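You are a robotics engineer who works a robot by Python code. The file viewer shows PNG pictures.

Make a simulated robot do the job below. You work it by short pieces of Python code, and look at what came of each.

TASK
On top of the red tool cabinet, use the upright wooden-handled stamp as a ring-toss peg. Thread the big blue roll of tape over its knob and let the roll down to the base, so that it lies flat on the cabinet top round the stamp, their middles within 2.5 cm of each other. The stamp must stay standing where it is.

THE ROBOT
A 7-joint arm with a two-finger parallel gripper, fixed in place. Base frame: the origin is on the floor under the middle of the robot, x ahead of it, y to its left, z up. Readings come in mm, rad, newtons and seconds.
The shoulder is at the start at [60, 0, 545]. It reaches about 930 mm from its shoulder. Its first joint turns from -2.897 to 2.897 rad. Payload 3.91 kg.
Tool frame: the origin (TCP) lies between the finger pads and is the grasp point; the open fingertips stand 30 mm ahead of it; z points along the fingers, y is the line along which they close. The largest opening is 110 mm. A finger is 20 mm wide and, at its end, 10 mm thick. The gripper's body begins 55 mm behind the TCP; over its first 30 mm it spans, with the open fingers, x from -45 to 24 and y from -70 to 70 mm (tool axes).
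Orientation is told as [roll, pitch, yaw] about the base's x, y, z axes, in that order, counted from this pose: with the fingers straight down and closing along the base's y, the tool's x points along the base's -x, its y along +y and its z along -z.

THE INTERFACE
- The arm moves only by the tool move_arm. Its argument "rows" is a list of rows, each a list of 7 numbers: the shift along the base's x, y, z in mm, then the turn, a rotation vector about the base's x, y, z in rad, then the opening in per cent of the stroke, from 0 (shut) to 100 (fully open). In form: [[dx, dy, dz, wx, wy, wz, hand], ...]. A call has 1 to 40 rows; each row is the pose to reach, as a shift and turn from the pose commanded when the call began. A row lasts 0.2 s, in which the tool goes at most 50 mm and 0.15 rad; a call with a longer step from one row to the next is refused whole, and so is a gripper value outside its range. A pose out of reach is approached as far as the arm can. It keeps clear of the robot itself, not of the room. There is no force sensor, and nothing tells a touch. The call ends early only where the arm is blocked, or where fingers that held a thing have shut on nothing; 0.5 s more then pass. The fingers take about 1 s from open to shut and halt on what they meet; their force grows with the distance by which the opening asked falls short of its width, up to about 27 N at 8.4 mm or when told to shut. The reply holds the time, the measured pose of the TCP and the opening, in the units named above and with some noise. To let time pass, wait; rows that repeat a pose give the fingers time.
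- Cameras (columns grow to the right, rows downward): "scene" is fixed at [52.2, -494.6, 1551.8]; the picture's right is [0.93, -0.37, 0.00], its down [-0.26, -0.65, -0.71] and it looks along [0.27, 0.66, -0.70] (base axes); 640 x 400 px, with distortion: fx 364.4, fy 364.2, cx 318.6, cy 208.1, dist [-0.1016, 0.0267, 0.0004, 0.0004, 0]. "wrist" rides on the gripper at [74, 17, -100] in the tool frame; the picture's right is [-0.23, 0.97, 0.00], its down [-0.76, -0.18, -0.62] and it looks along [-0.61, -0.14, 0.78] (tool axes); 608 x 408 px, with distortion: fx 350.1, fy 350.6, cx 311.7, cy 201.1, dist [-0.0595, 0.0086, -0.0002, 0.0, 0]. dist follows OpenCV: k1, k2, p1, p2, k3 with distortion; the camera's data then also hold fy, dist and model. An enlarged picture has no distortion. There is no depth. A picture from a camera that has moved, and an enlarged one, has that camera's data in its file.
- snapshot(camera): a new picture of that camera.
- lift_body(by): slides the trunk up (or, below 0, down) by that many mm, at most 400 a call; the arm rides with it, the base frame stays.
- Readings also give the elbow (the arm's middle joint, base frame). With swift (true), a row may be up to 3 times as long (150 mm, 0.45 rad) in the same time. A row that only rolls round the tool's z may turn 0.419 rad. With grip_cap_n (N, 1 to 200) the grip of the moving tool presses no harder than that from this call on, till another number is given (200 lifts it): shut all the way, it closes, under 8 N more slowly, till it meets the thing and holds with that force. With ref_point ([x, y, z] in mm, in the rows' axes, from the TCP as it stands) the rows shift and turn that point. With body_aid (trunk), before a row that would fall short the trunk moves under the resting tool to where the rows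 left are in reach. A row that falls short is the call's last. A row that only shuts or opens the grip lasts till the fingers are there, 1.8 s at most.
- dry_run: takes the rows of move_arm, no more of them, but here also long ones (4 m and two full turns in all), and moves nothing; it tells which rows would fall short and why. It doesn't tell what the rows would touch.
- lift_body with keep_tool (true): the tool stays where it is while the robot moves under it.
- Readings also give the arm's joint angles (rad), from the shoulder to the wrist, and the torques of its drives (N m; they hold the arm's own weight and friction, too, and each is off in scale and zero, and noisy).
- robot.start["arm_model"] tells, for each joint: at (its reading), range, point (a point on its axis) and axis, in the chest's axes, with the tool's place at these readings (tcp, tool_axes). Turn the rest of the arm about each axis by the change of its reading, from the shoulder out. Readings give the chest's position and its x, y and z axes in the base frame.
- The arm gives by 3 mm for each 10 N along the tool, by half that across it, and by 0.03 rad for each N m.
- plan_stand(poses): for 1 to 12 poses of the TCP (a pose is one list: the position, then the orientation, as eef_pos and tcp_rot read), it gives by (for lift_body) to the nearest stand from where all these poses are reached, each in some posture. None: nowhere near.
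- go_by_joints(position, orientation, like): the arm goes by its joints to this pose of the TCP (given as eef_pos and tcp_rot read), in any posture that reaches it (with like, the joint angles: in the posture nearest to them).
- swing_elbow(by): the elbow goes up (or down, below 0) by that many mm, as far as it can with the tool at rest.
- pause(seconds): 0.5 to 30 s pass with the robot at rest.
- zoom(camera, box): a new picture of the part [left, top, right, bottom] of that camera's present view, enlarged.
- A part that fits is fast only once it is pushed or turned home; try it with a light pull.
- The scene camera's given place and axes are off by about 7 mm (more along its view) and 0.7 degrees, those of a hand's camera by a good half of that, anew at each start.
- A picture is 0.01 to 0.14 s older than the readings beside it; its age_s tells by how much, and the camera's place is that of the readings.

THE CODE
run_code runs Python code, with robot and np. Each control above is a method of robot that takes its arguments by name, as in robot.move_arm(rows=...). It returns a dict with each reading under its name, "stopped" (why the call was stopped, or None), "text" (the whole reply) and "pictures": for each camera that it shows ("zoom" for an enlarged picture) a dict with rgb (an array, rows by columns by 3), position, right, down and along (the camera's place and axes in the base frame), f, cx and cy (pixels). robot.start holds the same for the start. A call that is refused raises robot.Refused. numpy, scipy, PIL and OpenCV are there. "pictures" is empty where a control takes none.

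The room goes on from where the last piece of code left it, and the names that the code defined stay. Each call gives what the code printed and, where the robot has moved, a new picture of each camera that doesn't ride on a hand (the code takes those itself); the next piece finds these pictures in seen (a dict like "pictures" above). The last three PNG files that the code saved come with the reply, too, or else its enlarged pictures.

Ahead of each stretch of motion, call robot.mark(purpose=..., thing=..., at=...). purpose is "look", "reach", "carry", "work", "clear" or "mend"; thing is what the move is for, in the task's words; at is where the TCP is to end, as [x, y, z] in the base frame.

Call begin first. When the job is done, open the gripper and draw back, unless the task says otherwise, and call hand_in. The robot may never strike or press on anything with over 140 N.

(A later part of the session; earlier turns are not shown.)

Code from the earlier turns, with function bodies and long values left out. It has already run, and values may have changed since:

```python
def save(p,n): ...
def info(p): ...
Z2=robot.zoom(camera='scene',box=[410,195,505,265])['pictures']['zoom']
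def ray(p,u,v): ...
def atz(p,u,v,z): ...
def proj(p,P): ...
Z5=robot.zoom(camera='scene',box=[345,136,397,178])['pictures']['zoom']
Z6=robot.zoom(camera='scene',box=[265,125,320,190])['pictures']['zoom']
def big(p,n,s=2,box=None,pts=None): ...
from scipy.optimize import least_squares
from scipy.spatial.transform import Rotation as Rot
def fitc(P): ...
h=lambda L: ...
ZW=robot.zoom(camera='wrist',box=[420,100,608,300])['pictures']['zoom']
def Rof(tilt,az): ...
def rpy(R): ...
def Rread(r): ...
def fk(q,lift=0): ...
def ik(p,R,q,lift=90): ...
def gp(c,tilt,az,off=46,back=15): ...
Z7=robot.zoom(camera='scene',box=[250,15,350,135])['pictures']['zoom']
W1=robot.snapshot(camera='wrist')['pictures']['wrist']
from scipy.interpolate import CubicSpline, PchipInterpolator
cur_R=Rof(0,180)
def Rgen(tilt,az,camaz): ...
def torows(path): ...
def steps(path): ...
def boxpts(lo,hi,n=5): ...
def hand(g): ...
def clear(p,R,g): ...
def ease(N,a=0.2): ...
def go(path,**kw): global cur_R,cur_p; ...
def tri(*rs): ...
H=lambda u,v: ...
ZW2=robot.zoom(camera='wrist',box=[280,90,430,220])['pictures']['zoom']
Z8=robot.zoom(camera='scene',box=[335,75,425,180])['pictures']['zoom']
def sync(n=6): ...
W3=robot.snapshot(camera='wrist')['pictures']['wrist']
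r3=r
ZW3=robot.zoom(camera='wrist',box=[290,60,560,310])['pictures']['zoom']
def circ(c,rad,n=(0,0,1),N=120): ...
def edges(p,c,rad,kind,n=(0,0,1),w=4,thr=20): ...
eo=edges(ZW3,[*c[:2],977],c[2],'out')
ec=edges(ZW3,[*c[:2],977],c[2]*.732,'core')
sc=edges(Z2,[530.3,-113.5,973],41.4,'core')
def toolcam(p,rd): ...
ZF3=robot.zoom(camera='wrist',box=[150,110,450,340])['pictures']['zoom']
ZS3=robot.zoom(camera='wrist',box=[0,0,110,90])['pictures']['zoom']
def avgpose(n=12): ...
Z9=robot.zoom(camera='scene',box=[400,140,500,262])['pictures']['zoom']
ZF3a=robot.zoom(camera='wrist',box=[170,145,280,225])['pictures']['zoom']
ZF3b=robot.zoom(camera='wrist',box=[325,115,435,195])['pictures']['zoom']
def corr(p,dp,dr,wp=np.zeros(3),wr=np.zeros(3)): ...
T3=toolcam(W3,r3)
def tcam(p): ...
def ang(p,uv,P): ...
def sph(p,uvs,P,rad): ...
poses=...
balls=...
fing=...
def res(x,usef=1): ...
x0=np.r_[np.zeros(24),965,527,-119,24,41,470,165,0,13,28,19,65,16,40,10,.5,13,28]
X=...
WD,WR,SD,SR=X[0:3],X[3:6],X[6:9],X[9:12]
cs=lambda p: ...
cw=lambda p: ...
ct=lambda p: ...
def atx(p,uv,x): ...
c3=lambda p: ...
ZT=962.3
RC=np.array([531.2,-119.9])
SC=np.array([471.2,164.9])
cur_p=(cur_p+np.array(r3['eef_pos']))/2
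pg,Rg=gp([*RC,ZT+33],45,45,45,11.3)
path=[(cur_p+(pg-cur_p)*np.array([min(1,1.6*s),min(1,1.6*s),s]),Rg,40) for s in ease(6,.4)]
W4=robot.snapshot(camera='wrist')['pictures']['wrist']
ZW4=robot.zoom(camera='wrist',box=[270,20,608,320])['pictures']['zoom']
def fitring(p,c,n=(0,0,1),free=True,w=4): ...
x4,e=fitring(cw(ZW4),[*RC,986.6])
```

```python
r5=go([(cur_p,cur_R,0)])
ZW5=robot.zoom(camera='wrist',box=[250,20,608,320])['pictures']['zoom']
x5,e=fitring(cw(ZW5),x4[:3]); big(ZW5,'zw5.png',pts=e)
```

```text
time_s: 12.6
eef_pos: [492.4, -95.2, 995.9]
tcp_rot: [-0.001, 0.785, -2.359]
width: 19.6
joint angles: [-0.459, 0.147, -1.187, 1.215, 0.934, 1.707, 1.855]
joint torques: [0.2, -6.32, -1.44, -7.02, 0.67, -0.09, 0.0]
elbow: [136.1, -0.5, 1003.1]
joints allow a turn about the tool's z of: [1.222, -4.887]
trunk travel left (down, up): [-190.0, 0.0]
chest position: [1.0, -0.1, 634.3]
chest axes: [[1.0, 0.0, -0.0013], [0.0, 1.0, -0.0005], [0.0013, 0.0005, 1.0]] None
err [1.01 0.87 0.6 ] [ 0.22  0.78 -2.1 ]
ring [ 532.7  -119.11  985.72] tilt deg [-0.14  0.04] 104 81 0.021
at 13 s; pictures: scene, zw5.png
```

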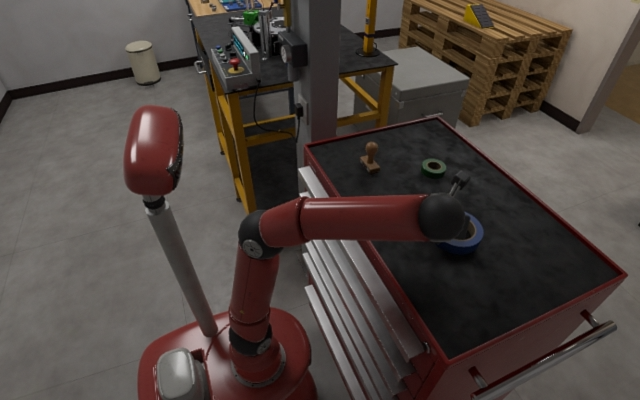

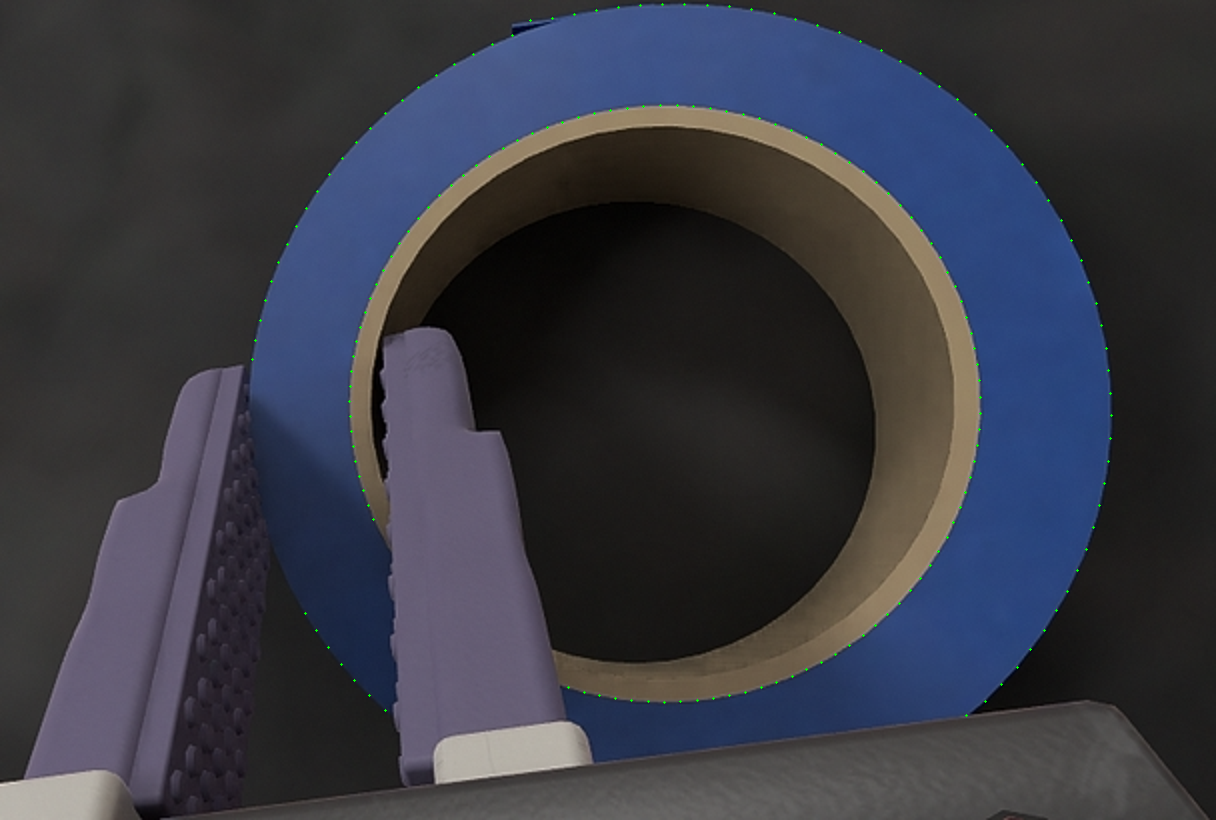

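```python
cur_p=cur_p+np.array([.9,1.2,0])
c0=np.array([532.4,-119.2,995.3])
K=np.array([[*c0,45],[530,-108,1040,47],[510,-40,1080,58],[485,65,1092,74],[*SC,1092,85]])
sp=PchipInterpolator([0,.17,.4,.7,1],K)
ss=ease(18,.25)
full=[(*gp(k[:3],45,k[3],45.2,11.2),0) for k in sp(ss)]
end=[(*gp([*SC,995.3],45,89,45.2,11.2),0)]
print(steps(full).T, sp(ss)[:,1])
d=robot.dry_run(rows=torows(full+end))['text']; print(d)
if 'every row' in d:
    robot.mark(purpose='carry',thing='big blue roll of tape',at=[float(v) for v in end[0][0]])
    path=[(*gp(k[:3],45,k[3],45.2,11.2),0) for k in sp(.72*ease(14,.3))]
    r6=go(path)
    W6=robot.snapshot(camera='wrist')['pictures']['wrist']; big(W6,'w6.png')
    ZW6=robot.zoom(camera='wrist',box=[250,10,608,320])['pictures']['zoom']
    rt=Rread(r5).T@(x5[:3]-np.array(r5['eef_pos']))
    x6,e=fitring(cw(ZW6),np.array(r6['eef_pos'])+Rread(r6)@rt); big(ZW6,'zw6.png',pts=e)
    print(rt,Rread(r6).T@(x6[:3]-np.array(r6['eef_pos'])))
```

```text
[[ 5.28  9.53 13.3  16.01 18.36 24.15 25.09 21.66 21.87 22.43 22.32 21.61
  21.04 20.87 19.22 14.55  9.94  5.36]
 [ 0.    0.    0.01  0.02  0.03  0.06  0.07  0.06  0.07  0.07  0.06  0.06
   0.05  0.05  0.04  0.03  0.02  0.01]] [-119.03 -117.93 -114.8  -108.92  -97.08  -76.18  -52.    -29.48   -6.17
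   18.08   42.45   66.13   89.12  111.86  132.73  148.45  159.15  164.9 ]
every row is in reach
time_s: 14.7
eef_pos: [460.0, -7.7, 1083.4]
tcp_rot: [0.004, 0.781, -2.079]
width: 0.0
joint angles: [-0.176, 0.192, -0.812, 0.806, 1.063, 2.005, 2.03]
joint torques: [-0.37, -9.58, -1.47, -4.48, 0.55, -0.35, 0.07]
elbow: [162.2, -10.2, 996.9]
joints allow a turn about the tool's z of: [0.873, -5.061]
trunk travel left (down, up): [-190.0, 0.0]
chest position: [1.0, 0.2, 634.7]
chest axes: [[1.0, 0.0, -0.0012], [0.0, 1.0, -0.0009], [0.0012, 0.0009, 1.0]]
stopped in row 9: the held thing left the tool; the commanded pose is now the measured one stopped in row 9: the held thing left the tool; the commanded pose is now the measured one
err [ 22.73 -80.51  -8.6 ] [  -5.16   -0.97 -246.82]
ring [ 505.3   -19.76 1073.33] tilt deg [0. 0.] 0 0 0.0
[ 1.09 45.39 15.44] [ 1.09 45.39 15.44]
at 15 s; pictures: scene, w6.png, zw6.png
```

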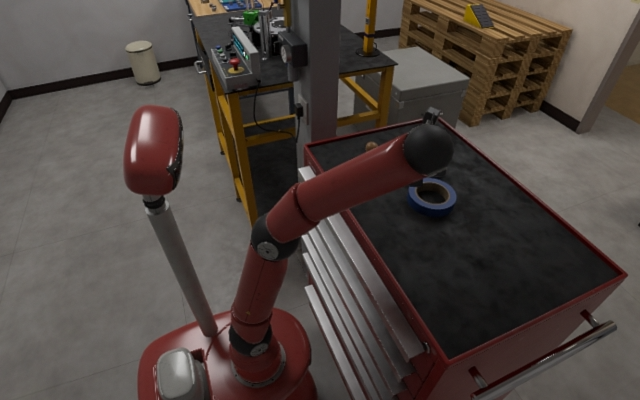

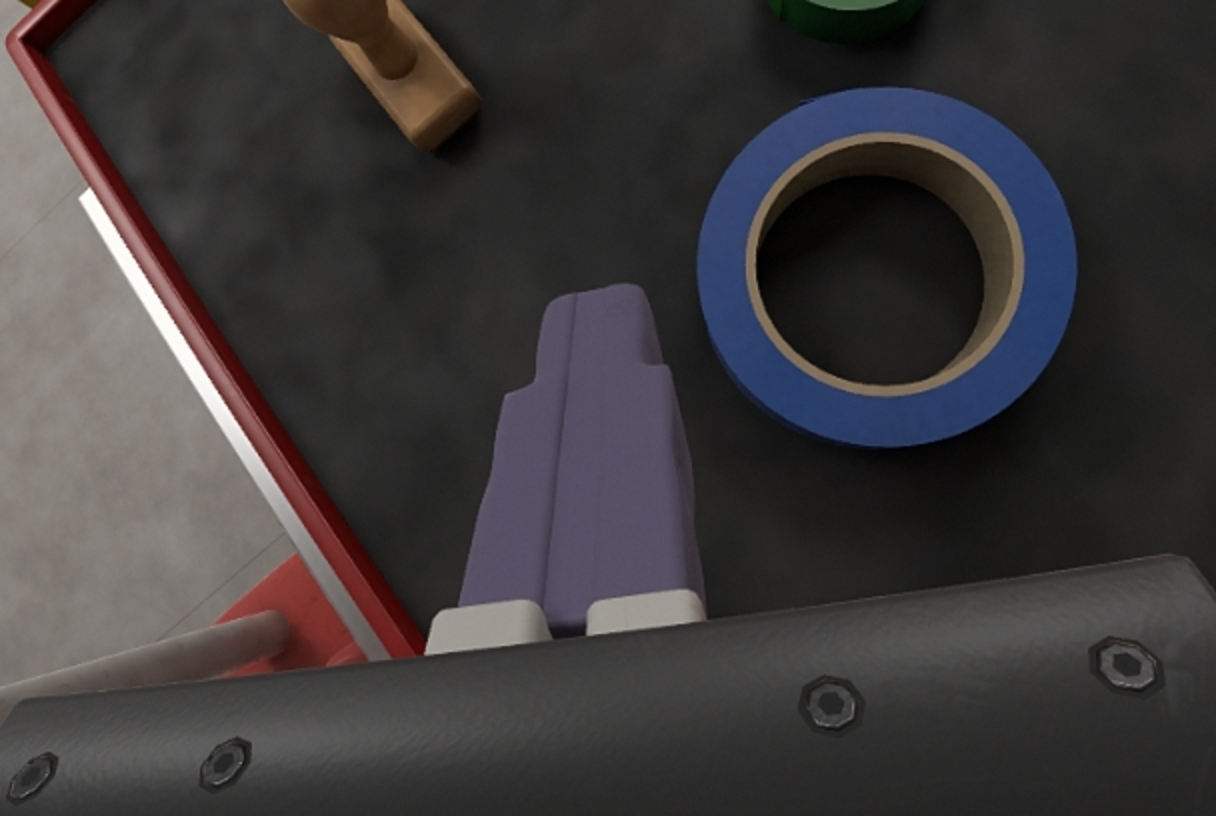

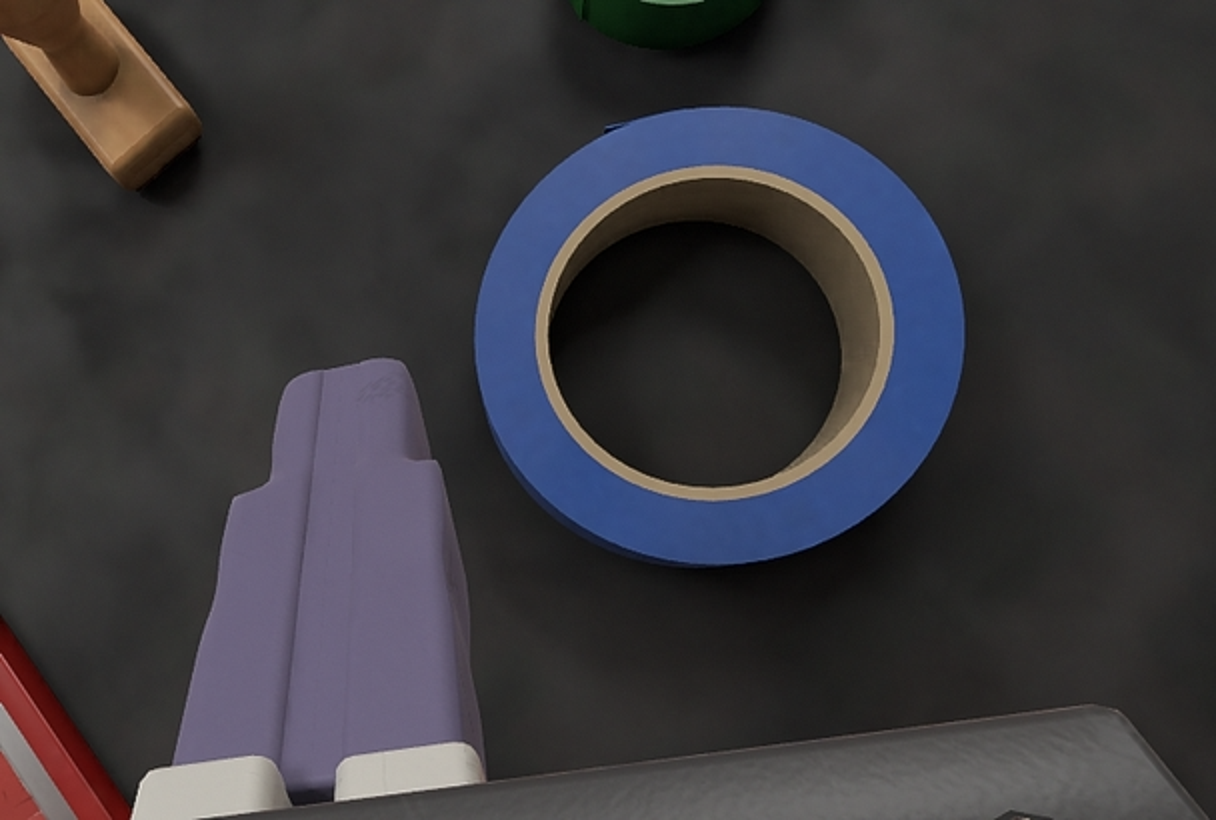

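```python
cur_p=np.array(r6['eef_pos']); cur_R=Rread(r6)
c,_=fitc([atz(cw(W6),*q,986.6) for q in h([(697,265),(890,87),(1077,260),(890,446)])]); print(c)
x6,e=fitring(cw(ZW6),[*c[:2],986.6])
Z10=robot.zoom(camera='scene',box=[335,125,475,225])['pictures']['zoom']; big(Z10,'z10.png')
gc,_=fitc([atz(cs(Z8),*q,ZT+19) for q in h([(946,672),(1020,633),(1130,700),(1060,738),(980,717)])]); print('green',gc)
def stamp_pts(n=8):
    L=[]
    for z in (3,15):
        for s in np.linspace(-1,1,n): L+= [[14.5*s,30,z],[14.5*s,-30,z],[14.5,30*s,z],[-14.5,30*s,z]]
    return np.array(L)+[*SC,ZT]
big(W6,'w6.png',pts=proj(cw(W6),np.r_[stamp_pts(),circ([*gc[:2],ZT],gc[2],N=60)]))
RC=x6[:2]; q6=np.array(r6['joint angles'])
for tilt in [10,13,15,18,21]:
    for az in [0,15,30,45]:
        p,R=gp([*RC,ZT+34],tilt,az,46,6); q,e=ik(p,R,q6); print('pick',tilt,az,q,round(e,1),robot.dry_run(rows=torows([(p,R,40)]))['text'][:90])
    for az in [65,75,85]:
        p,R=gp([*SC,ZT+34],tilt,az,46,6); q,e=ik(p,R,q6); print('  place',tilt,az,q,round(e,1),robot.dry_run(rows=torows([(p,R,40)]))['text'][:90])
```

```text
[546.87  -6.44  55.96]
ring [546.68  -7.08 986.38] tilt deg [ 0.07 -0.27] 120 91 0.043
green [618.22  87.23  30.8 ]
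pick 10 0 [-0.49  0.46 -0.99  0.62  0.51  2.01  3.  ] 9.1 would fall short: row 1 (row 1: joint 6, 7 at its end (1 is at the shoulder); short by 7.0
pick 10 15 [-0.08  0.38 -0.04  0.59  0.06  2.01  2.95] 0.3 every row is in reach
pick 10 30 [-0.15  0.34 -0.24  0.65  0.2   2.01  2.64] 0.1 every row is in reach
pick 10 45 [0.17 0.32 0.3  0.68 0.02 2.01 2.47] 1.2 every row is in reach
  place 10 65 [-0.85  0.18 -0.61  0.91  0.26  1.96  2.37] 0.0 every row is in reach
  place 10 75 [-0.81  0.18 -0.6   0.91  0.28  1.98  2.18] 0.0 every row is in reach
  place 10 85 [-0.62  0.17 -0.39  0.9   0.25  2.01  2.02] 0.0 every row is in reach
pick 13 0 [-0.51  0.48 -1.1   0.6   0.59  2.01  2.99] 0.0 every row is in reach
pick 13 15 [-0.56  0.44 -1.13  0.69  0.61  1.99  2.72] 0.0 every row is in reach
pick 13 30 [-0.53  0.39 -1.04  0.73  0.58  1.99  2.47] 0.0 every row is in reach
pick 13 45 [-0.4   0.34 -0.8   0.74  0.5   2.01  2.25] 0.0 every row is in reach
  place 13 65 [-0.81  0.14 -0.55  0.96  0.26  1.9   2.38] 0.0 every row is in reach
  place 13 75 [-0.78  0.15 -0.55  0.95  0.3   1.94  2.19] 0.0 every row is in reach
  place 13 85 [-0.74  0.16 -0.56  0.94  0.33  1.98  1.99] 0.0 every row is in reach
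pick 15 0 [-0.6   0.47 -1.21  0.67  0.62  1.95  2.96] 0.0 every row is in reach
pick 15 15 [-0.61  0.41 -1.13  0.75  0.58  1.93  2.72] 0.0 every row is in reach
pick 15 30 [-0.57  0.36 -1.03  0.78  0.56  1.94  2.47] 0.0 every row is in reach
pick 15 45 [-0.49  0.34 -0.95  0.78  0.57  1.99  2.22] 0.0 every row is in reach
  place 15 65 [-0.79  0.12 -0.52  0.99  0.27  1.86  2.39] 0.0 every row is in reach
  place 15 75 [-0.75  0.13 -0.53  0.98  0.31  1.91  2.19] 0.0 every row is in reach
  place 15 85 [-0.72  0.15 -0.55  0.96  0.36  1.96  1.99] 0.0 every row is in reach
pick 18 0 [-0.7   0.44 -1.26  0.77  0.58  1.86  2.95] 0.0 every row is in reach
pick 18 15 [-0.68  0.36 -1.13  0.83  0.53  1.84  2.72] 0.0 every row is in reach
pick 18 30 [-0.6   0.31 -1.    0.85  0.52  1.86  2.48] 0.0 every row is in reach
pick 18 45 [-0.5   0.3  -0.92  0.84  0.56  1.92  2.22] 0.0 every row is in reach
  place 18 65 [-0.75  0.09 -0.46  1.04  0.28  1.8   2.39] 0.0 every row is in reach
  place 18 75 [-0.72  0.1  -0.49  1.02  0.34  1.86  2.19] 0.0 every row is in reach
  place 18 85 [-0.7   0.13 -0.53  0.99  0.39  1.93  1.99] 0.0 every row is in reach
pick 21 0 [-0.8   0.4  -1.31  0.85  0.55  1.77  2.94] 0.0 every row is in reach
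pick 21 15 [-0.73  0.3  -1.09  0.9   0.46  1.74  2.74] 0.0 every row is in reach
pick 21 30 [-0.62  0.25 -0.95  0.92  0.47  1.78  2.5 ] 0.0 every row is in reach
pick 21 45 [-0.51  0.26 -0.89  0.9   0.55  1.86  2.23] 0.0 every row is in reach
  place 21 65 [-0.71  0.05 -0.42  1.08  0.3   1.75  2.39] 0.0 every row is in reach
  place 21 75 [-0.69  0.08 -0.46  1.06  0.37  1.81  2.19] 0.0 every row is in reach
  place 21 85 [-0.67  0.11 -0.51  1.03  0.43  1.89  1.99] 0.0 every row is in reach
at 15 s; pictures: scene, z10.png, w6.png
```

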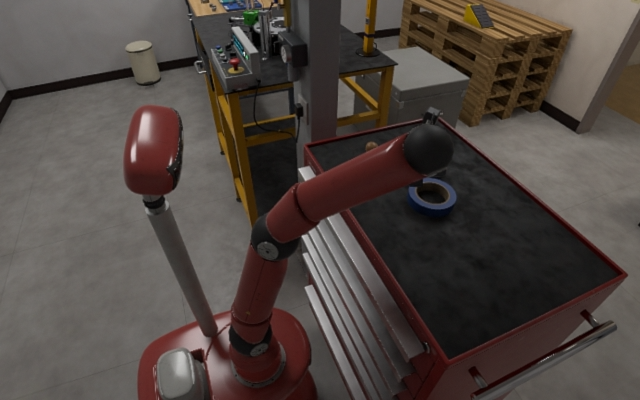

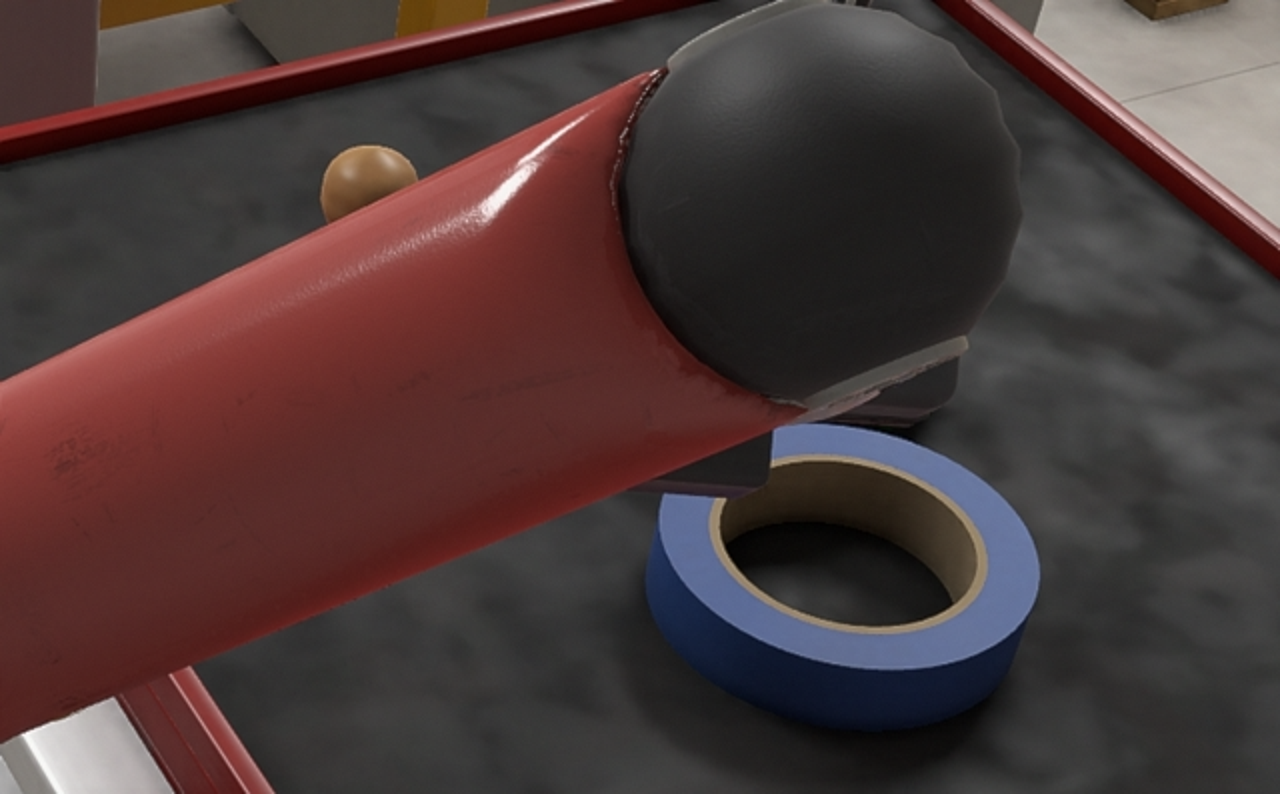

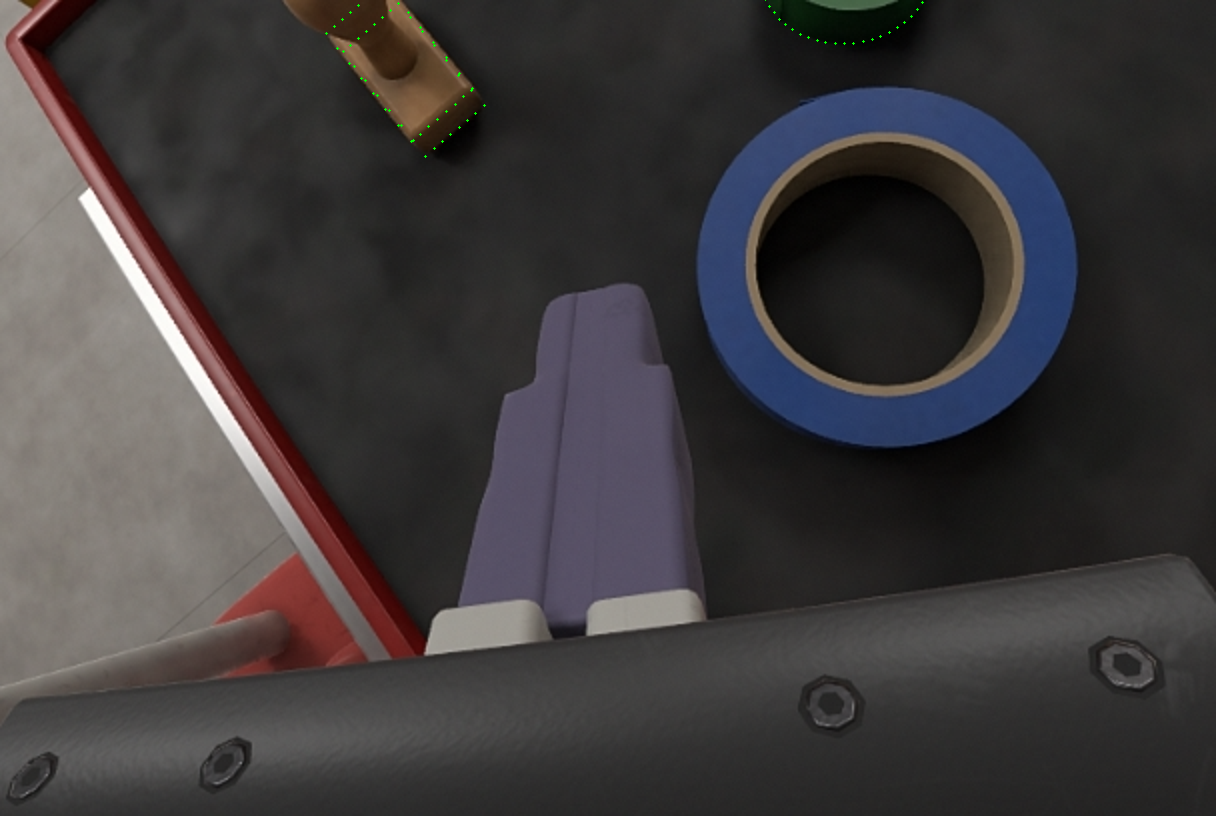

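```python
ZT=962.0; RC=np.array([546.7,-6.9]); G=13
def lean(l,a):
    a=np.radians(a); return Rot.from_rotvec(np.array([np.sin(a),-np.cos(a),0])*np.radians(l)).as_matrix()
pg,Rg=gp([*RC,ZT+34],G,40,46,4.3)
rt=Rg.T@(np.array([*RC,ZT+12])-pg); rn=Rg.T@np.array([0,0,1.])
def rp(c,az,l,a):
    R=lean(l,a)@Rof(G,az); return np.array(c)-R@rt,R
def sdf_stamp(P):
    P=P-[*SC,ZT]; q=np.abs(P-[0,0,8])-[12,27.7,5.5]
    b=np.linalg.norm(np.maximum(q,0),axis=1)+np.minimum(q.max(1),0)-2.7
    for z,rr in [(60,16),(52,14.5),(44,11),(34,8),(24,9),(18,9)]: b=np.minimum(b,np.linalg.norm(P-[0,0,z],axis=1)-rr)
    return b
def fingers(w):
    A=np.r_[boxpts([-10,w/2,0],[10,w/2+10,30],7),boxpts([-10,w/2,-44],[10,w/2+15.5,2],9),boxpts([-12,w/2,-70],[12,w/2+17,-44],6)]
    return np.r_[A,A*[1,-1,1],boxpts([-45,-70,-85],[24,70,-55],15)]
def ringpts(p,R):
    c=p+R@rt;n=R@rn; return np.concatenate([circ(c+n*s,rr,n,72) for s in (-12,-6,0,6,12) for rr in (38,47,56)])
def chk(p,R,w=19):
    F=fingers(w)@R.T+p; Rr=ringpts(p,R)
    gr=np.hypot(np.maximum(np.linalg.norm(Rr[:,:2]-gc[:2],axis=1)-31,0),np.maximum(Rr[:,2]-ZT-20,0)).min()
    return np.array([sdf_stamp(F).min(),sdf_stamp(Rr).min(),F[:,2].min()-ZT,Rr[:,2].min()-ZT,gr])
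az0=np.degrees(r6['tcp_rot'][2])+180
K=np.array([[*cur_p,45,az0],[*gp([*RC,1052],30,45,48,20)[0],31,47],[*gp([*RC,1024],21,40,46,8.5)[0],21,41],[*pg,G,40]])
spA=PchipInterpolator([0,.42,.72,1],K)
appr=[(k[:3],Rof(k[3],k[4]),min(40,12*(i+1))) for i,k in enumerate(spA(ease(11,.3)))]
q=q6
for p,R,g in appr:
    q,e=ik(p,R,q); print(p,q,round(e,1),(p+R@[0,0,30]))
KC=np.array([[*RC,ZT+12,40,0,10],[RC[0]-3,RC[1]+2,ZT+37,40,5,10],[522,35,ZT+84,52,16,15],[492,100,ZT+107,68,21,22],[*SC,ZT+107,80,21,25]])
spC=PchipInterpolator([0,.14,.44,.74,1],KC)
carry=[(*rp(k[:3],*k[3:]),0) for k in spC(ease(18,.25))]
KD=np.array([[*SC,ZT+107,80,21,25],[*SC,ZT+72,83,12,25],[*SC,ZT+42,85,4,25],[*SC,ZT+12,85,0,25]])
spD=PchipInterpolator([0,.37,.68,1],KD)
down=[(*rp(k[:3],*k[3:]),0) for k in spD(np.linspace(.1,1,10))]
for p,R,g in carry+down:
    q,e=ik(p,R,q); print(p,q,round(e,1),chk(p,R))
print(steps(appr+carry+down).max(0)); print(robot.dry_run(rows=torows(appr+carry+down))['text'])
```

```text
[ 464.2    -5.69 1081.13] [-0.19  0.2  -0.81  0.81  1.04  1.99  2.05] 0.0 [ 474.75   12.21 1059.49]
[ 472.18   -1.81 1076.36] [-0.23  0.2  -0.82  0.79  0.98  1.97  2.08] 0.0 [ 483.07   14.82 1053.89]
[ 482.88    3.61 1068.71] [-0.27  0.22 -0.84  0.77  0.91  1.94  2.14] 0.0 [ 493.97   18.38 1045.07]
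[ 492.6     9.   1059.69] [-0.31  0.25 -0.85  0.75  0.84  1.93  2.2 ] 0.0 [ 503.53   21.8  1034.86]
[ 499.81   13.77 1050.13] [-0.35  0.27 -0.87  0.73  0.78  1.94  2.25] 0.0 [ 510.22   24.73 1024.22]
[ 505.49   18.36 1039.63] [-0.38  0.3  -0.89  0.71  0.72  1.95  2.29] 0.0 [ 515.12   27.52 1012.74]
[ 509.6    21.98 1028.47] [-0.41  0.32 -0.9   0.7   0.67  1.97  2.32] 0.0 [ 518.19   29.57 1000.75]
[ 511.82   23.88 1017.2 ] [-0.43  0.34 -0.91  0.7   0.63  1.99  2.33] 0.0 [519.19  30.2  988.81]
[ 513.26   25.09 1006.72] [-0.45  0.36 -0.92  0.71  0.59  2.    2.32] 0.0 [519.52  30.37 977.86]
[513.77  25.52 999.59] [-0.46  0.36 -0.92  0.73  0.56  2.    2.32] 0.0 [519.3   30.16 970.48]
[513.84  25.57 996.  ] [-0.47  0.37 -0.93  0.73  0.55  2.01  2.32] 0.0 [519.01  29.91 966.77]
[513.46  25.57 998.98] [-0.47  0.36 -0.93  0.73  0.55  2.    2.32] 0.0 [70.59 98.71  5.37  2.66 31.25]
[ 512.54   25.78 1004.43] [-0.47  0.36 -0.93  0.72  0.56  2.    2.32] 0.0 [72.64 98.3  10.58  7.53 31.18]
[ 510.8    26.44 1012.15] [-0.47  0.35 -0.93  0.71  0.56  1.98  2.33] 0.0 [75.63 97.33 17.97 14.43 31.01]
[ 507.97   27.92 1021.79] [-0.48  0.33 -0.93  0.71  0.56  1.96  2.33] 0.0 [79.61 96.02 27.22 23.02 33.27]
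[ 502.6    32.46 1032.15] [-0.52  0.29 -0.93  0.72  0.55  1.93  2.32] 0.0 [83.68 91.94 37.15 32.3  39.27]
[ 495.26   39.73 1042.08] [-0.56  0.25 -0.92  0.75  0.53  1.89  2.3 ] 0.0 [80.51 85.96 46.65 41.36 48.54]
[ 487.13   48.51 1050.86] [-0.61  0.21 -0.91  0.77  0.5   1.86  2.27] 0.0 [75.59 80.06 55.05 49.59 59.31]
[ 479.26   57.65 1057.9 ] [-0.66  0.18 -0.89  0.79  0.48  1.83  2.24] 0.0 [65.63 69.94 61.77 56.37 69.43]
[ 471.48   67.32 1063.75] [-0.7   0.15 -0.88  0.81  0.45  1.81  2.22] 0.0 [56.47 57.69 67.37 62.15 78.55]
[ 462.96   78.64 1069.36] [-0.74  0.12 -0.86  0.82  0.43  1.8   2.19] 0.0 [47.69 44.85 72.73 67.81 87.4 ]
[ 454.4    91.07 1073.86] [-0.78  0.09 -0.83  0.84  0.41  1.78  2.17] 0.0 [40.62 33.1  77.   72.47 94.2 ]
[ 446.47  104.08 1076.38] [-0.82  0.07 -0.81  0.85  0.38  1.77  2.15] 0.0 [35.97 23.75 79.31 75.28 98.38]
[ 439.64  117.27 1076.42] [-0.85  0.06 -0.78  0.85  0.37  1.77  2.13] 0.0 [ 31.56  18.28  79.19  75.73 100.22]
[ 433.4   131.05 1076.03] [-0.88  0.06 -0.76  0.86  0.35  1.77  2.12] 0.0 [ 26.54  17.83  78.64  75.74 102.79]
[ 428.03  144.44 1075.68] [-0.9   0.06 -0.74  0.86  0.34  1.77  2.11] 0.0 [ 23.25  18.31  78.15  75.74 106.59]
[ 424.21  154.99 1075.42] [-0.92  0.06 -0.72  0.86  0.33  1.77  2.1 ] 0.0 [ 20.96  21.26  77.79  75.74 110.54]
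[ 421.72  162.39 1075.24] [-0.93  0.06 -0.72  0.85  0.33  1.77  2.09] 0.0 [ 20.34  22.55  77.55  75.74 113.71]
[ 420.42  166.45 1075.15] [-0.93  0.06 -0.71  0.85  0.33  1.78  2.09] 0.0 [ 20.74  22.27  77.42  75.74 115.61]
[ 420.65  165.87 1067.54] [-0.92  0.08 -0.72  0.85  0.34  1.81  2.07] 0.0 [ 14.97  19.14  70.02  68.37 108.42]
[ 420.97  165.37 1059.92] [-0.9   0.1  -0.72  0.84  0.36  1.85  2.05] 0.0 [ 10.74  17.69  62.68  61.04 101.58]
[ 421.36  164.94 1052.29] [-0.89  0.12 -0.72  0.84  0.37  1.88  2.03] 0.0 [ 8.68 18.12 55.42 53.72 95.18]
[ 421.85  164.58 1044.65] [-0.87  0.14 -0.73  0.84  0.39  1.92  2.01] 0.0 [ 9.01 20.35 48.24 46.45 89.62]
[ 422.5  164.2 1037.1] [-0.85  0.16 -0.73  0.82  0.4   1.96  1.99] 0.0 [10.64 21.92 41.29 39.37 84.84]
[ 423.21  163.97 1029.43] [-0.83  0.19 -0.73  0.82  0.42  2.    1.98] 0.0 [ 8.29 19.73 34.29 32.21 81.43]
[ 423.8   164.07 1021.37] [-0.71  0.18 -0.56  0.83  0.37  2.01  2.  ] 0.0 [ 6.14 11.95 26.78 24.54 79.55]
[ 424.29  164.3  1013.08] [-0.72  0.18 -0.56  0.86  0.36  2.01  2.  ] 0.0 [ 6.09  5.83 18.95 16.59 79.08]
[ 424.71  164.49 1004.65] [-0.73  0.17 -0.56  0.89  0.35  2.    2.  ] 0.0 [ 5.5   5.02 10.91  8.45 79.23]
[425.   164.63 996.  ] [-0.74  0.17 -0.55  0.94  0.33  1.98  2.  ] 0.0 [ 5.13  5.17  2.52  0.   79.34]
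[15.74  0.09]
every row is in reach
at 15 s; pictures: scene
```

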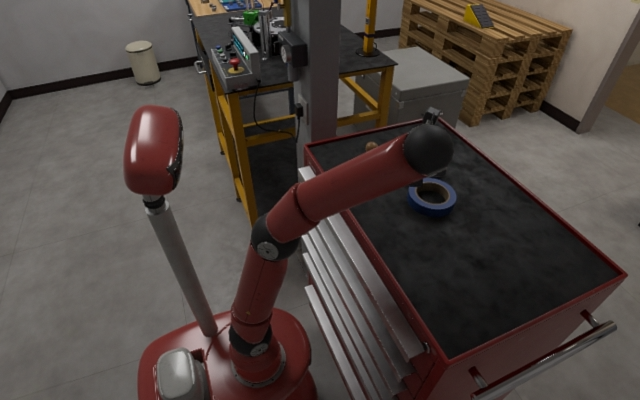

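```python
AZG=35
pg,Rg=gp([*RC,ZT+34.3],G,AZG,46,4.3)
K=np.array([[*cur_p,45,az0],[*gp([*RC,1052],30,42,48,20)[0],31,44],[*gp([*RC,1024],21,AZG,46,8.5)[0],21,AZG+1],[*pg,G,AZG]])
spA=PchipInterpolator([0,.42,.72,1],K)
appr=[(k[:3],Rof(k[3],k[4]),min(40,14*(i+1))) for i,k in enumerate(spA(ease(11,.3)))]
d=robot.dry_run(rows=torows(appr))['text']; print(d,steps(appr).max(0))
if 'every row' in d:
    robot.mark(purpose='mend',thing='big blue roll of tape',at=[float(v) for v in pg])
    r7=go(appr)
    ZW7=robot.zoom(camera='wrist',box=[190,20,608,320])['pictures']['zoom']
    x7,e=fitring(cw(ZW7),[*RC,986.2]); big(ZW7,'zw7.png',pts=e)
    print(rt+12*rn,Rread(r7).T@(x7[:3]-ZW7['position'])+[74,17,-100.4])
```

```text
every row is in reach [14.79  0.1 ]
time_s: 17.5
eef_pos: [516.2, 29.0, 997.0]
tcp_rot: [-0.001, 0.231, -2.529]
width: 44.0
joint angles: [-0.466, 0.36, -0.895, 0.726, 0.52, 1.99, 2.416]
joint torques: [0.5, -12.7, -2.08, -5.71, 0.11, -0.1, 0.09]
elbow: [209.8, 41.3, 976.5]
joints allow a turn about the tool's z of: [0.524, -5.585]
trunk travel left (down, up): [-190.0, 0.0]
chest position: [0.1, 0.9, 635.9]
chest axes: [[1.0, 0.0, -0.0019], [0.0, 1.0, -0.0014], [0.0019, 0.0014, 1.0]] None
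err [-0.59  0.69  0.7 ] [ 3.16 -2.8   1.95]
ring [545.77  -7.8  985.08] tilt deg [0.1  0.07] 107 89 0.018
[ 1.94 46.   10.71] [ 2.38 45.98 12.8 ]
at 17 s; pictures: scene, zw7.png
```

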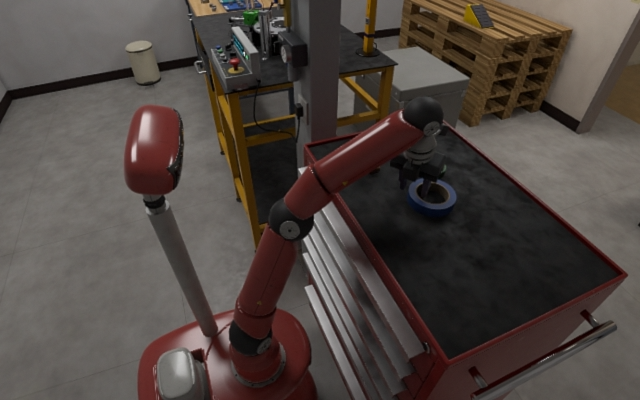

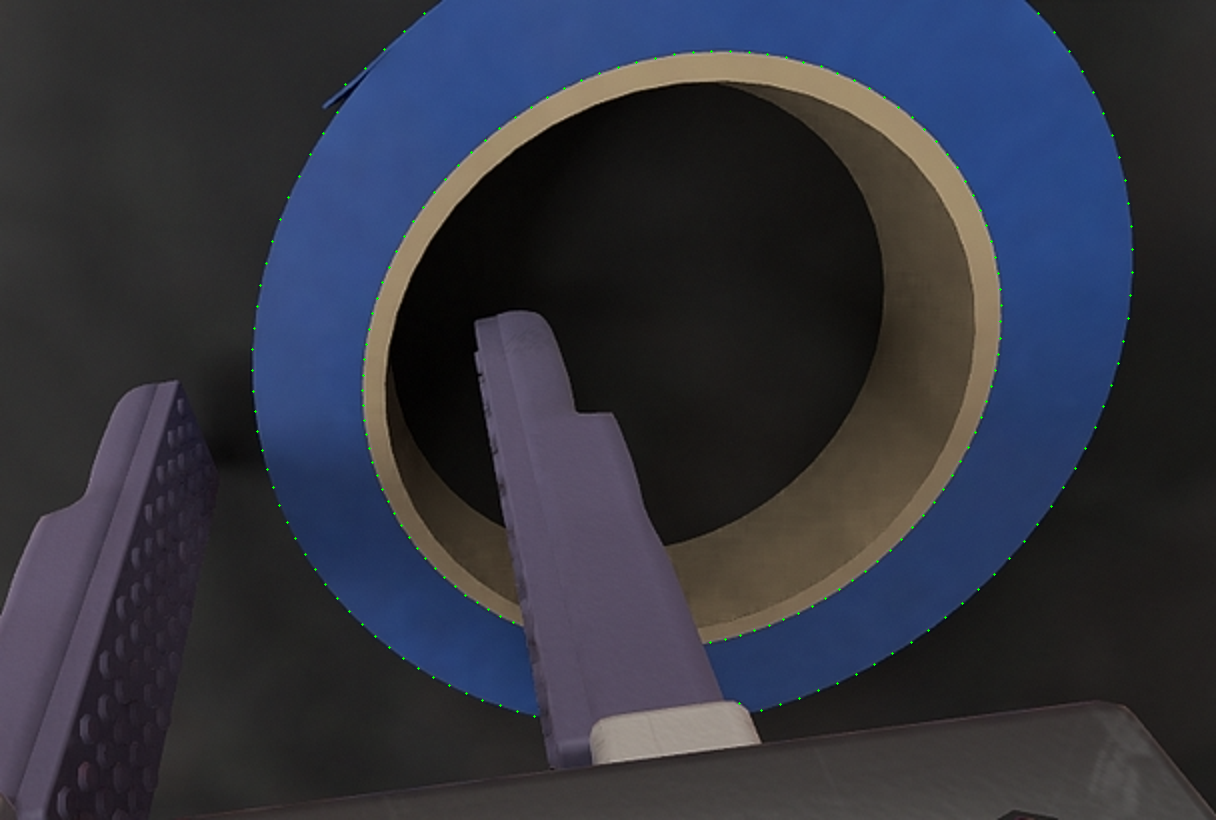

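```python
p=cur_p-[0,0,2]
r8=go([(p,cur_R,40),(p,cur_R,0)])
def inhand(rd,guess=None,name=None):
    z=robot.zoom(camera='wrist',box=[190,0,608,320])['pictures']['zoom']; R=Rread(rd); p=z['position']-R@[74,17,-100.4]
    t,n=guess if guess is not None else (rt+12*rn,rn)
    x,e=fitring(cw(z),p+R@t,R@n,w=6); n=np.array([x[3],x[4],1]); n/=np.linalg.norm(n)
    if name: big(z,name,pts=e)
    t=R.T@(x[:3]-p); n=R.T@n; print('in hand',t,np.degrees(np.arcsin(n[:2]))); return (t,n),z
g8,ZW8=inhand(r8)
cur_p=cur_p+[0,0,.7]; zgrip=cur_p[2]
c0=cur_p+cur_R@rt; print(c0)
KC=np.array([[*c0,AZG,0,10],[c0[0]-3,c0[1]+2,c0[2]+25,AZG,5,10]])
lift=[(*rp(k[:3],*k[3:]),0) for k in [KC[0]+s*(KC[1]-KC[0]) for s in ease(5,.4)]]
robot.mark(purpose='carry',thing='big blue roll of tape',at=[425,165,996])
r9=go(lift)
g9,ZW9=inhand(r9,g8,'zw9.png')
```

```text
time_s: 18.7
eef_pos: [517.2, 28.8, 994.7]
tcp_rot: [-0.001, 0.23, -2.529]
width: 18.2
joint angles: [-0.476, 0.356, -0.895, 0.744, 0.511, 1.979, 2.412]
joint torques: [-0.41, -12.72, -2.12, -5.69, 0.07, -0.11, 0.01]
elbow: [207.0, 43.7, 977.7]
joints allow a turn about the tool's z of: [0.524, -5.585]
trunk travel left (down, up): [-190.0, 0.0]
chest position: [0.1, 0.8, 635.9]
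chest axes: [[1.0, 0.0, -0.002], [0.0, 1.0, -0.0013], [0.002, 0.0013, 1.0]] None
err [0.41 0.49 0.4 ] [ 2.58 -1.98  1.95]
ring [545.51  -6.37 984.9 ] tilt deg [0.08 0.12] 103 86 0.02
in hand [ 1.53 45.41  9.85] [13.31 -0.11]
[546.7  -6.9 973. ]
time_s: 20.2
eef_pos: [511.1, 30.8, 1016.9]
tcp_rot: [0.041, 0.304, -2.52]
width: 18.2
joint angles: [-0.492, 0.318, -0.897, 0.726, 0.513, 1.941, 2.428]
joint torques: [-0.38, -12.49, -2.22, -5.32, 0.03, -0.31, -0.04]
elbow: [193.9, 38.0, 984.6]
joints allow a turn about the tool's z of: [0.698, -5.585]
trunk travel left (down, up): [-190.0, 0.0]
chest position: [0.0, 0.9, 635.9]
chest axes: [[1.0, 0.0, -0.0017], [0.0, 1.0, -0.0014], [0.0017, 0.0014, 1.0]] None
err [-0.89  0.8  -0.98] [-2.88  0.15 -0.16]
ring [ 539.84   -4.97 1010.29] tilt deg [-4.97 -0.66] 102 84 0.021
in hand [ 2.23 45.41 10.31] [12.99 -0.06]
at 20 s; pictures: scene, zw9.png
```

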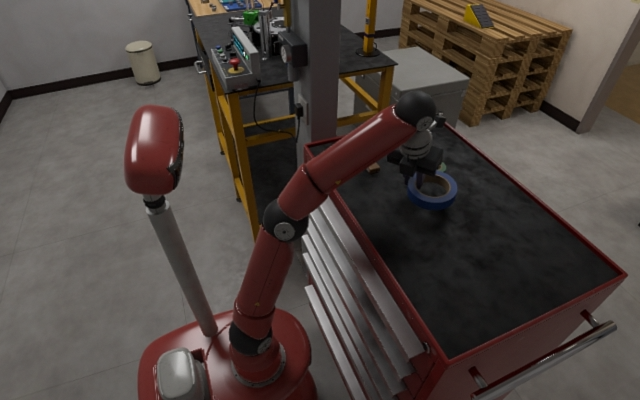

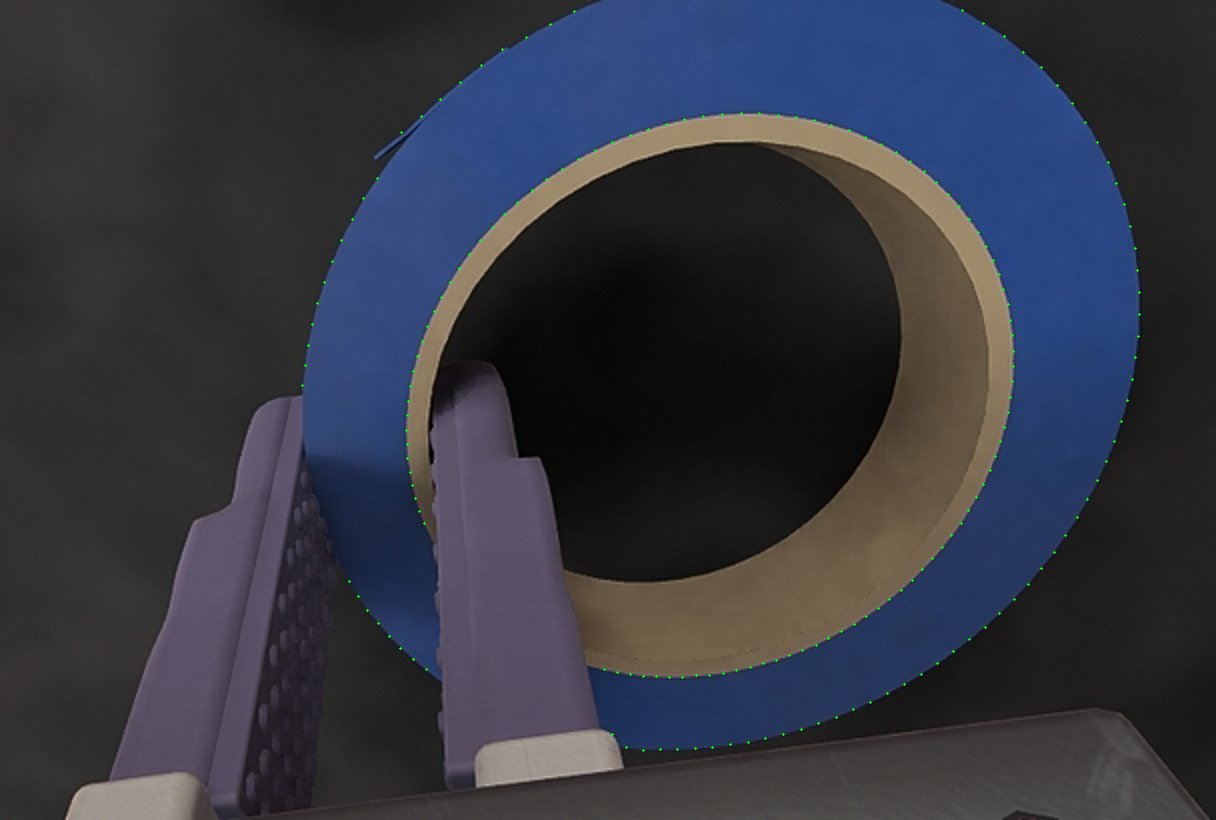

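```python
KC=np.array([KC[1],[520,35,ZT+84,50,16,15],[492,100,ZT+107,67,21,22],[*SC,ZT+107,80,21,25]])
spC=PchipInterpolator([0,.35,.7,1],KC)
carry=[(*rp(k[:3],*k[3:]),0) for k in spC(.6*ease(11,.3))]
d=robot.dry_run(rows=torows(carry))['text']; print(d,steps(carry).max(0))
if 'every row' in d:
    r10=go(carry)
    g10,ZW10=inhand(r10,g9,'zw10.png')
    W10=robot.snapshot(camera='wrist')['pictures']['wrist']; big(W10,'w10.png',pts=proj(cw(W10),stamp_pts()))
```

```text
every row is in reach [12.9   0.07]
time_s: 22.9
eef_pos: [451.3, 95.1, 1073.0]
tcp_rot: [0.266, 0.484, -1.963]
width: 18.2
joint angles: [-0.766, 0.066, -0.764, 0.86, 0.368, 1.759, 2.201]
joint torques: [0.12, -6.98, -0.82, -5.73, 0.28, -0.52, 0.02]
elbow: [112.3, 16.9, 1008.8]
joints allow a turn about the tool's z of: [0.698, -5.236]
trunk travel left (down, up): [-190.0, 0.0]
chest position: [-0.4, 0.9, 635.9]
chest axes: [[1.0, 0.0, -0.0011], [0.0, 1.0, -0.0013], [0.0011, 0.0013, 1.0]] None
err [-0.64 -0.39 -2.03] [ 1.92 -0.59 -0.99]
ring [ 495.47   77.73 1076.  ] tilt deg [-19.96  -7.22] 102 77 0.022
in hand [ 1.73 45.36  9.99] [13.24 -0.05]
at 23 s; pictures: scene, zw10.png, w10.png
```

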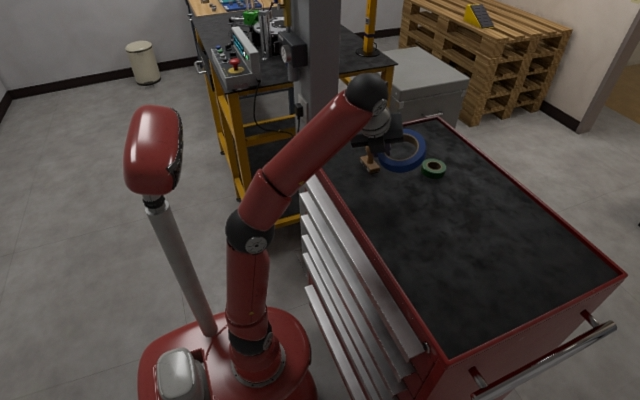

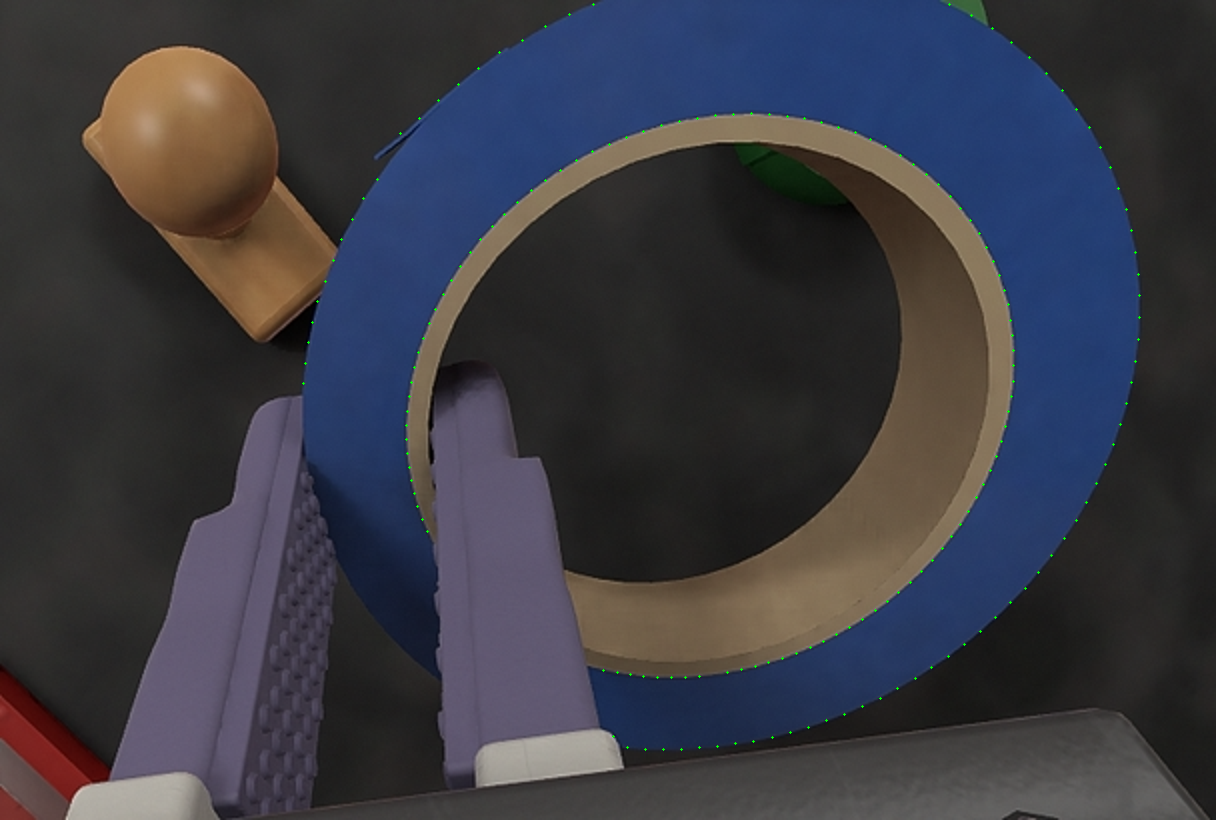

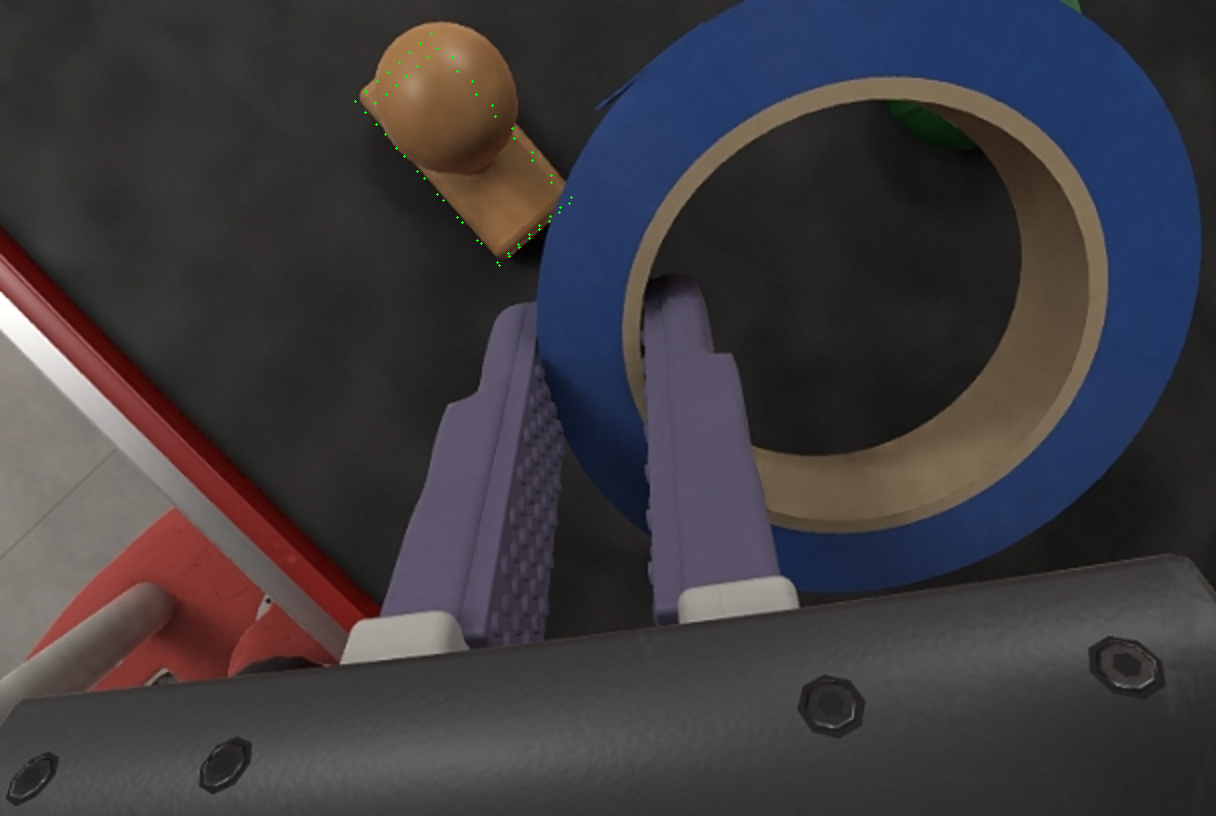

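```python
rn=g10[1]; rt=g10[0]-12*rn
def knob(p,uvs):
    f=least_squares(lambda x:sph(p,uvs,x,15.75),[*SC,ZT+60]); print('knob',f.x,np.abs(f.fun).max().round(2)); return f.x
knob(cw(ZW10),h([(100,120),(125,68),(182,46),(245,72),(277,135)]))
KE=np.array([spC(.6),[481,132,ZT+108,73,21,24],[472,161,ZT+105,79,20,25],[*SC,ZT+88,81,16,25]])
spE=PchipInterpolator([0,.42,.78,1],KE)
path=[(*rp(k[:3],*k[3:]),0) for k in spE(ease(11,.3))]
for p,R,g in path: print(p,chk(p,R))
d=robot.dry_run(rows=torows(path))['text']; print(d,steps(path).max(0))
if 'every row' in d and min(chk(p,R)[:2].min() for p,R,g in path)>8:
    r11=go(path)
    g11,ZW11=inhand(r11,g10)
    big(ZW11,'zw11.png',pts=proj(cw(ZW11),stamp_pts()))
```

```text
knob [ 472.77  165.39 1022.92] 0.1
[ 450.64   99.93 1075.08] [35.71 26.7  78.2  74.11 96.52]
[ 446.43  108.23 1075.78] [32.8  21.33 78.79 75.   97.95]
[ 440.71  119.81 1076.49] [ 29.58  17.94  79.37  76.01 100.29]
[ 435.33  131.26 1076.83] [ 26.55  18.36  79.56  76.67 103.1 ]
[ 430.96  141.25 1076.68] [ 24.29  18.4   79.29  76.83 105.96]
[ 426.99  151.07 1076.06] [ 21.62  20.2   78.57  76.52 108.99]
[ 423.79  159.46 1075.02] [ 19.54  22.23  77.47  75.75 111.67]
[ 422.18  163.94 1073.55] [ 18.47  22.21  75.97  74.52 112.52]
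[ 421.77  165.71 1068.25] [ 14.66  19.87  70.78  69.48 108.59]
[ 421.76  166.32 1062.56] [ 11.24  18.23  65.27  64.01 103.97]
[ 421.85  166.33 1059.55] [  9.83  17.8   62.37  61.12 101.51]
every row is in reach [12.94  0.05]
time_s: 25.5
eef_pos: [422.0, 166.9, 1059.7]
tcp_rot: [0.241, 0.376, -1.659]
width: 18.2
joint angles: [-0.843, 0.099, -0.654, 0.836, 0.353, 1.855, 2.07]
joint torques: [0.08, -8.4, -0.89, -6.13, 0.29, -0.37, -0.02]
elbow: [120.4, 35.9, 1006.9]
joints allow a turn about the tool's z of: [0.873, -5.061]
trunk travel left (down, up): [-190.0, 0.0]
chest position: [-0.3, 1.2, 635.9]
chest axes: [[1.0, 0.0, -0.0013], [0.0, 1.0, -0.0019], [0.0013, 0.0019, 1.0]] None
err [0.15 0.57 0.15] [ 1.4   6.54 -2.63]
ring [ 468.28  162.41 1060.55] tilt deg [-14.63  -6.76] 103 78 0.022
in hand [ 1.87 45.64 10.  ] [13.18 -0.14]
at 25 s; pictures: scene, zw11.png
```

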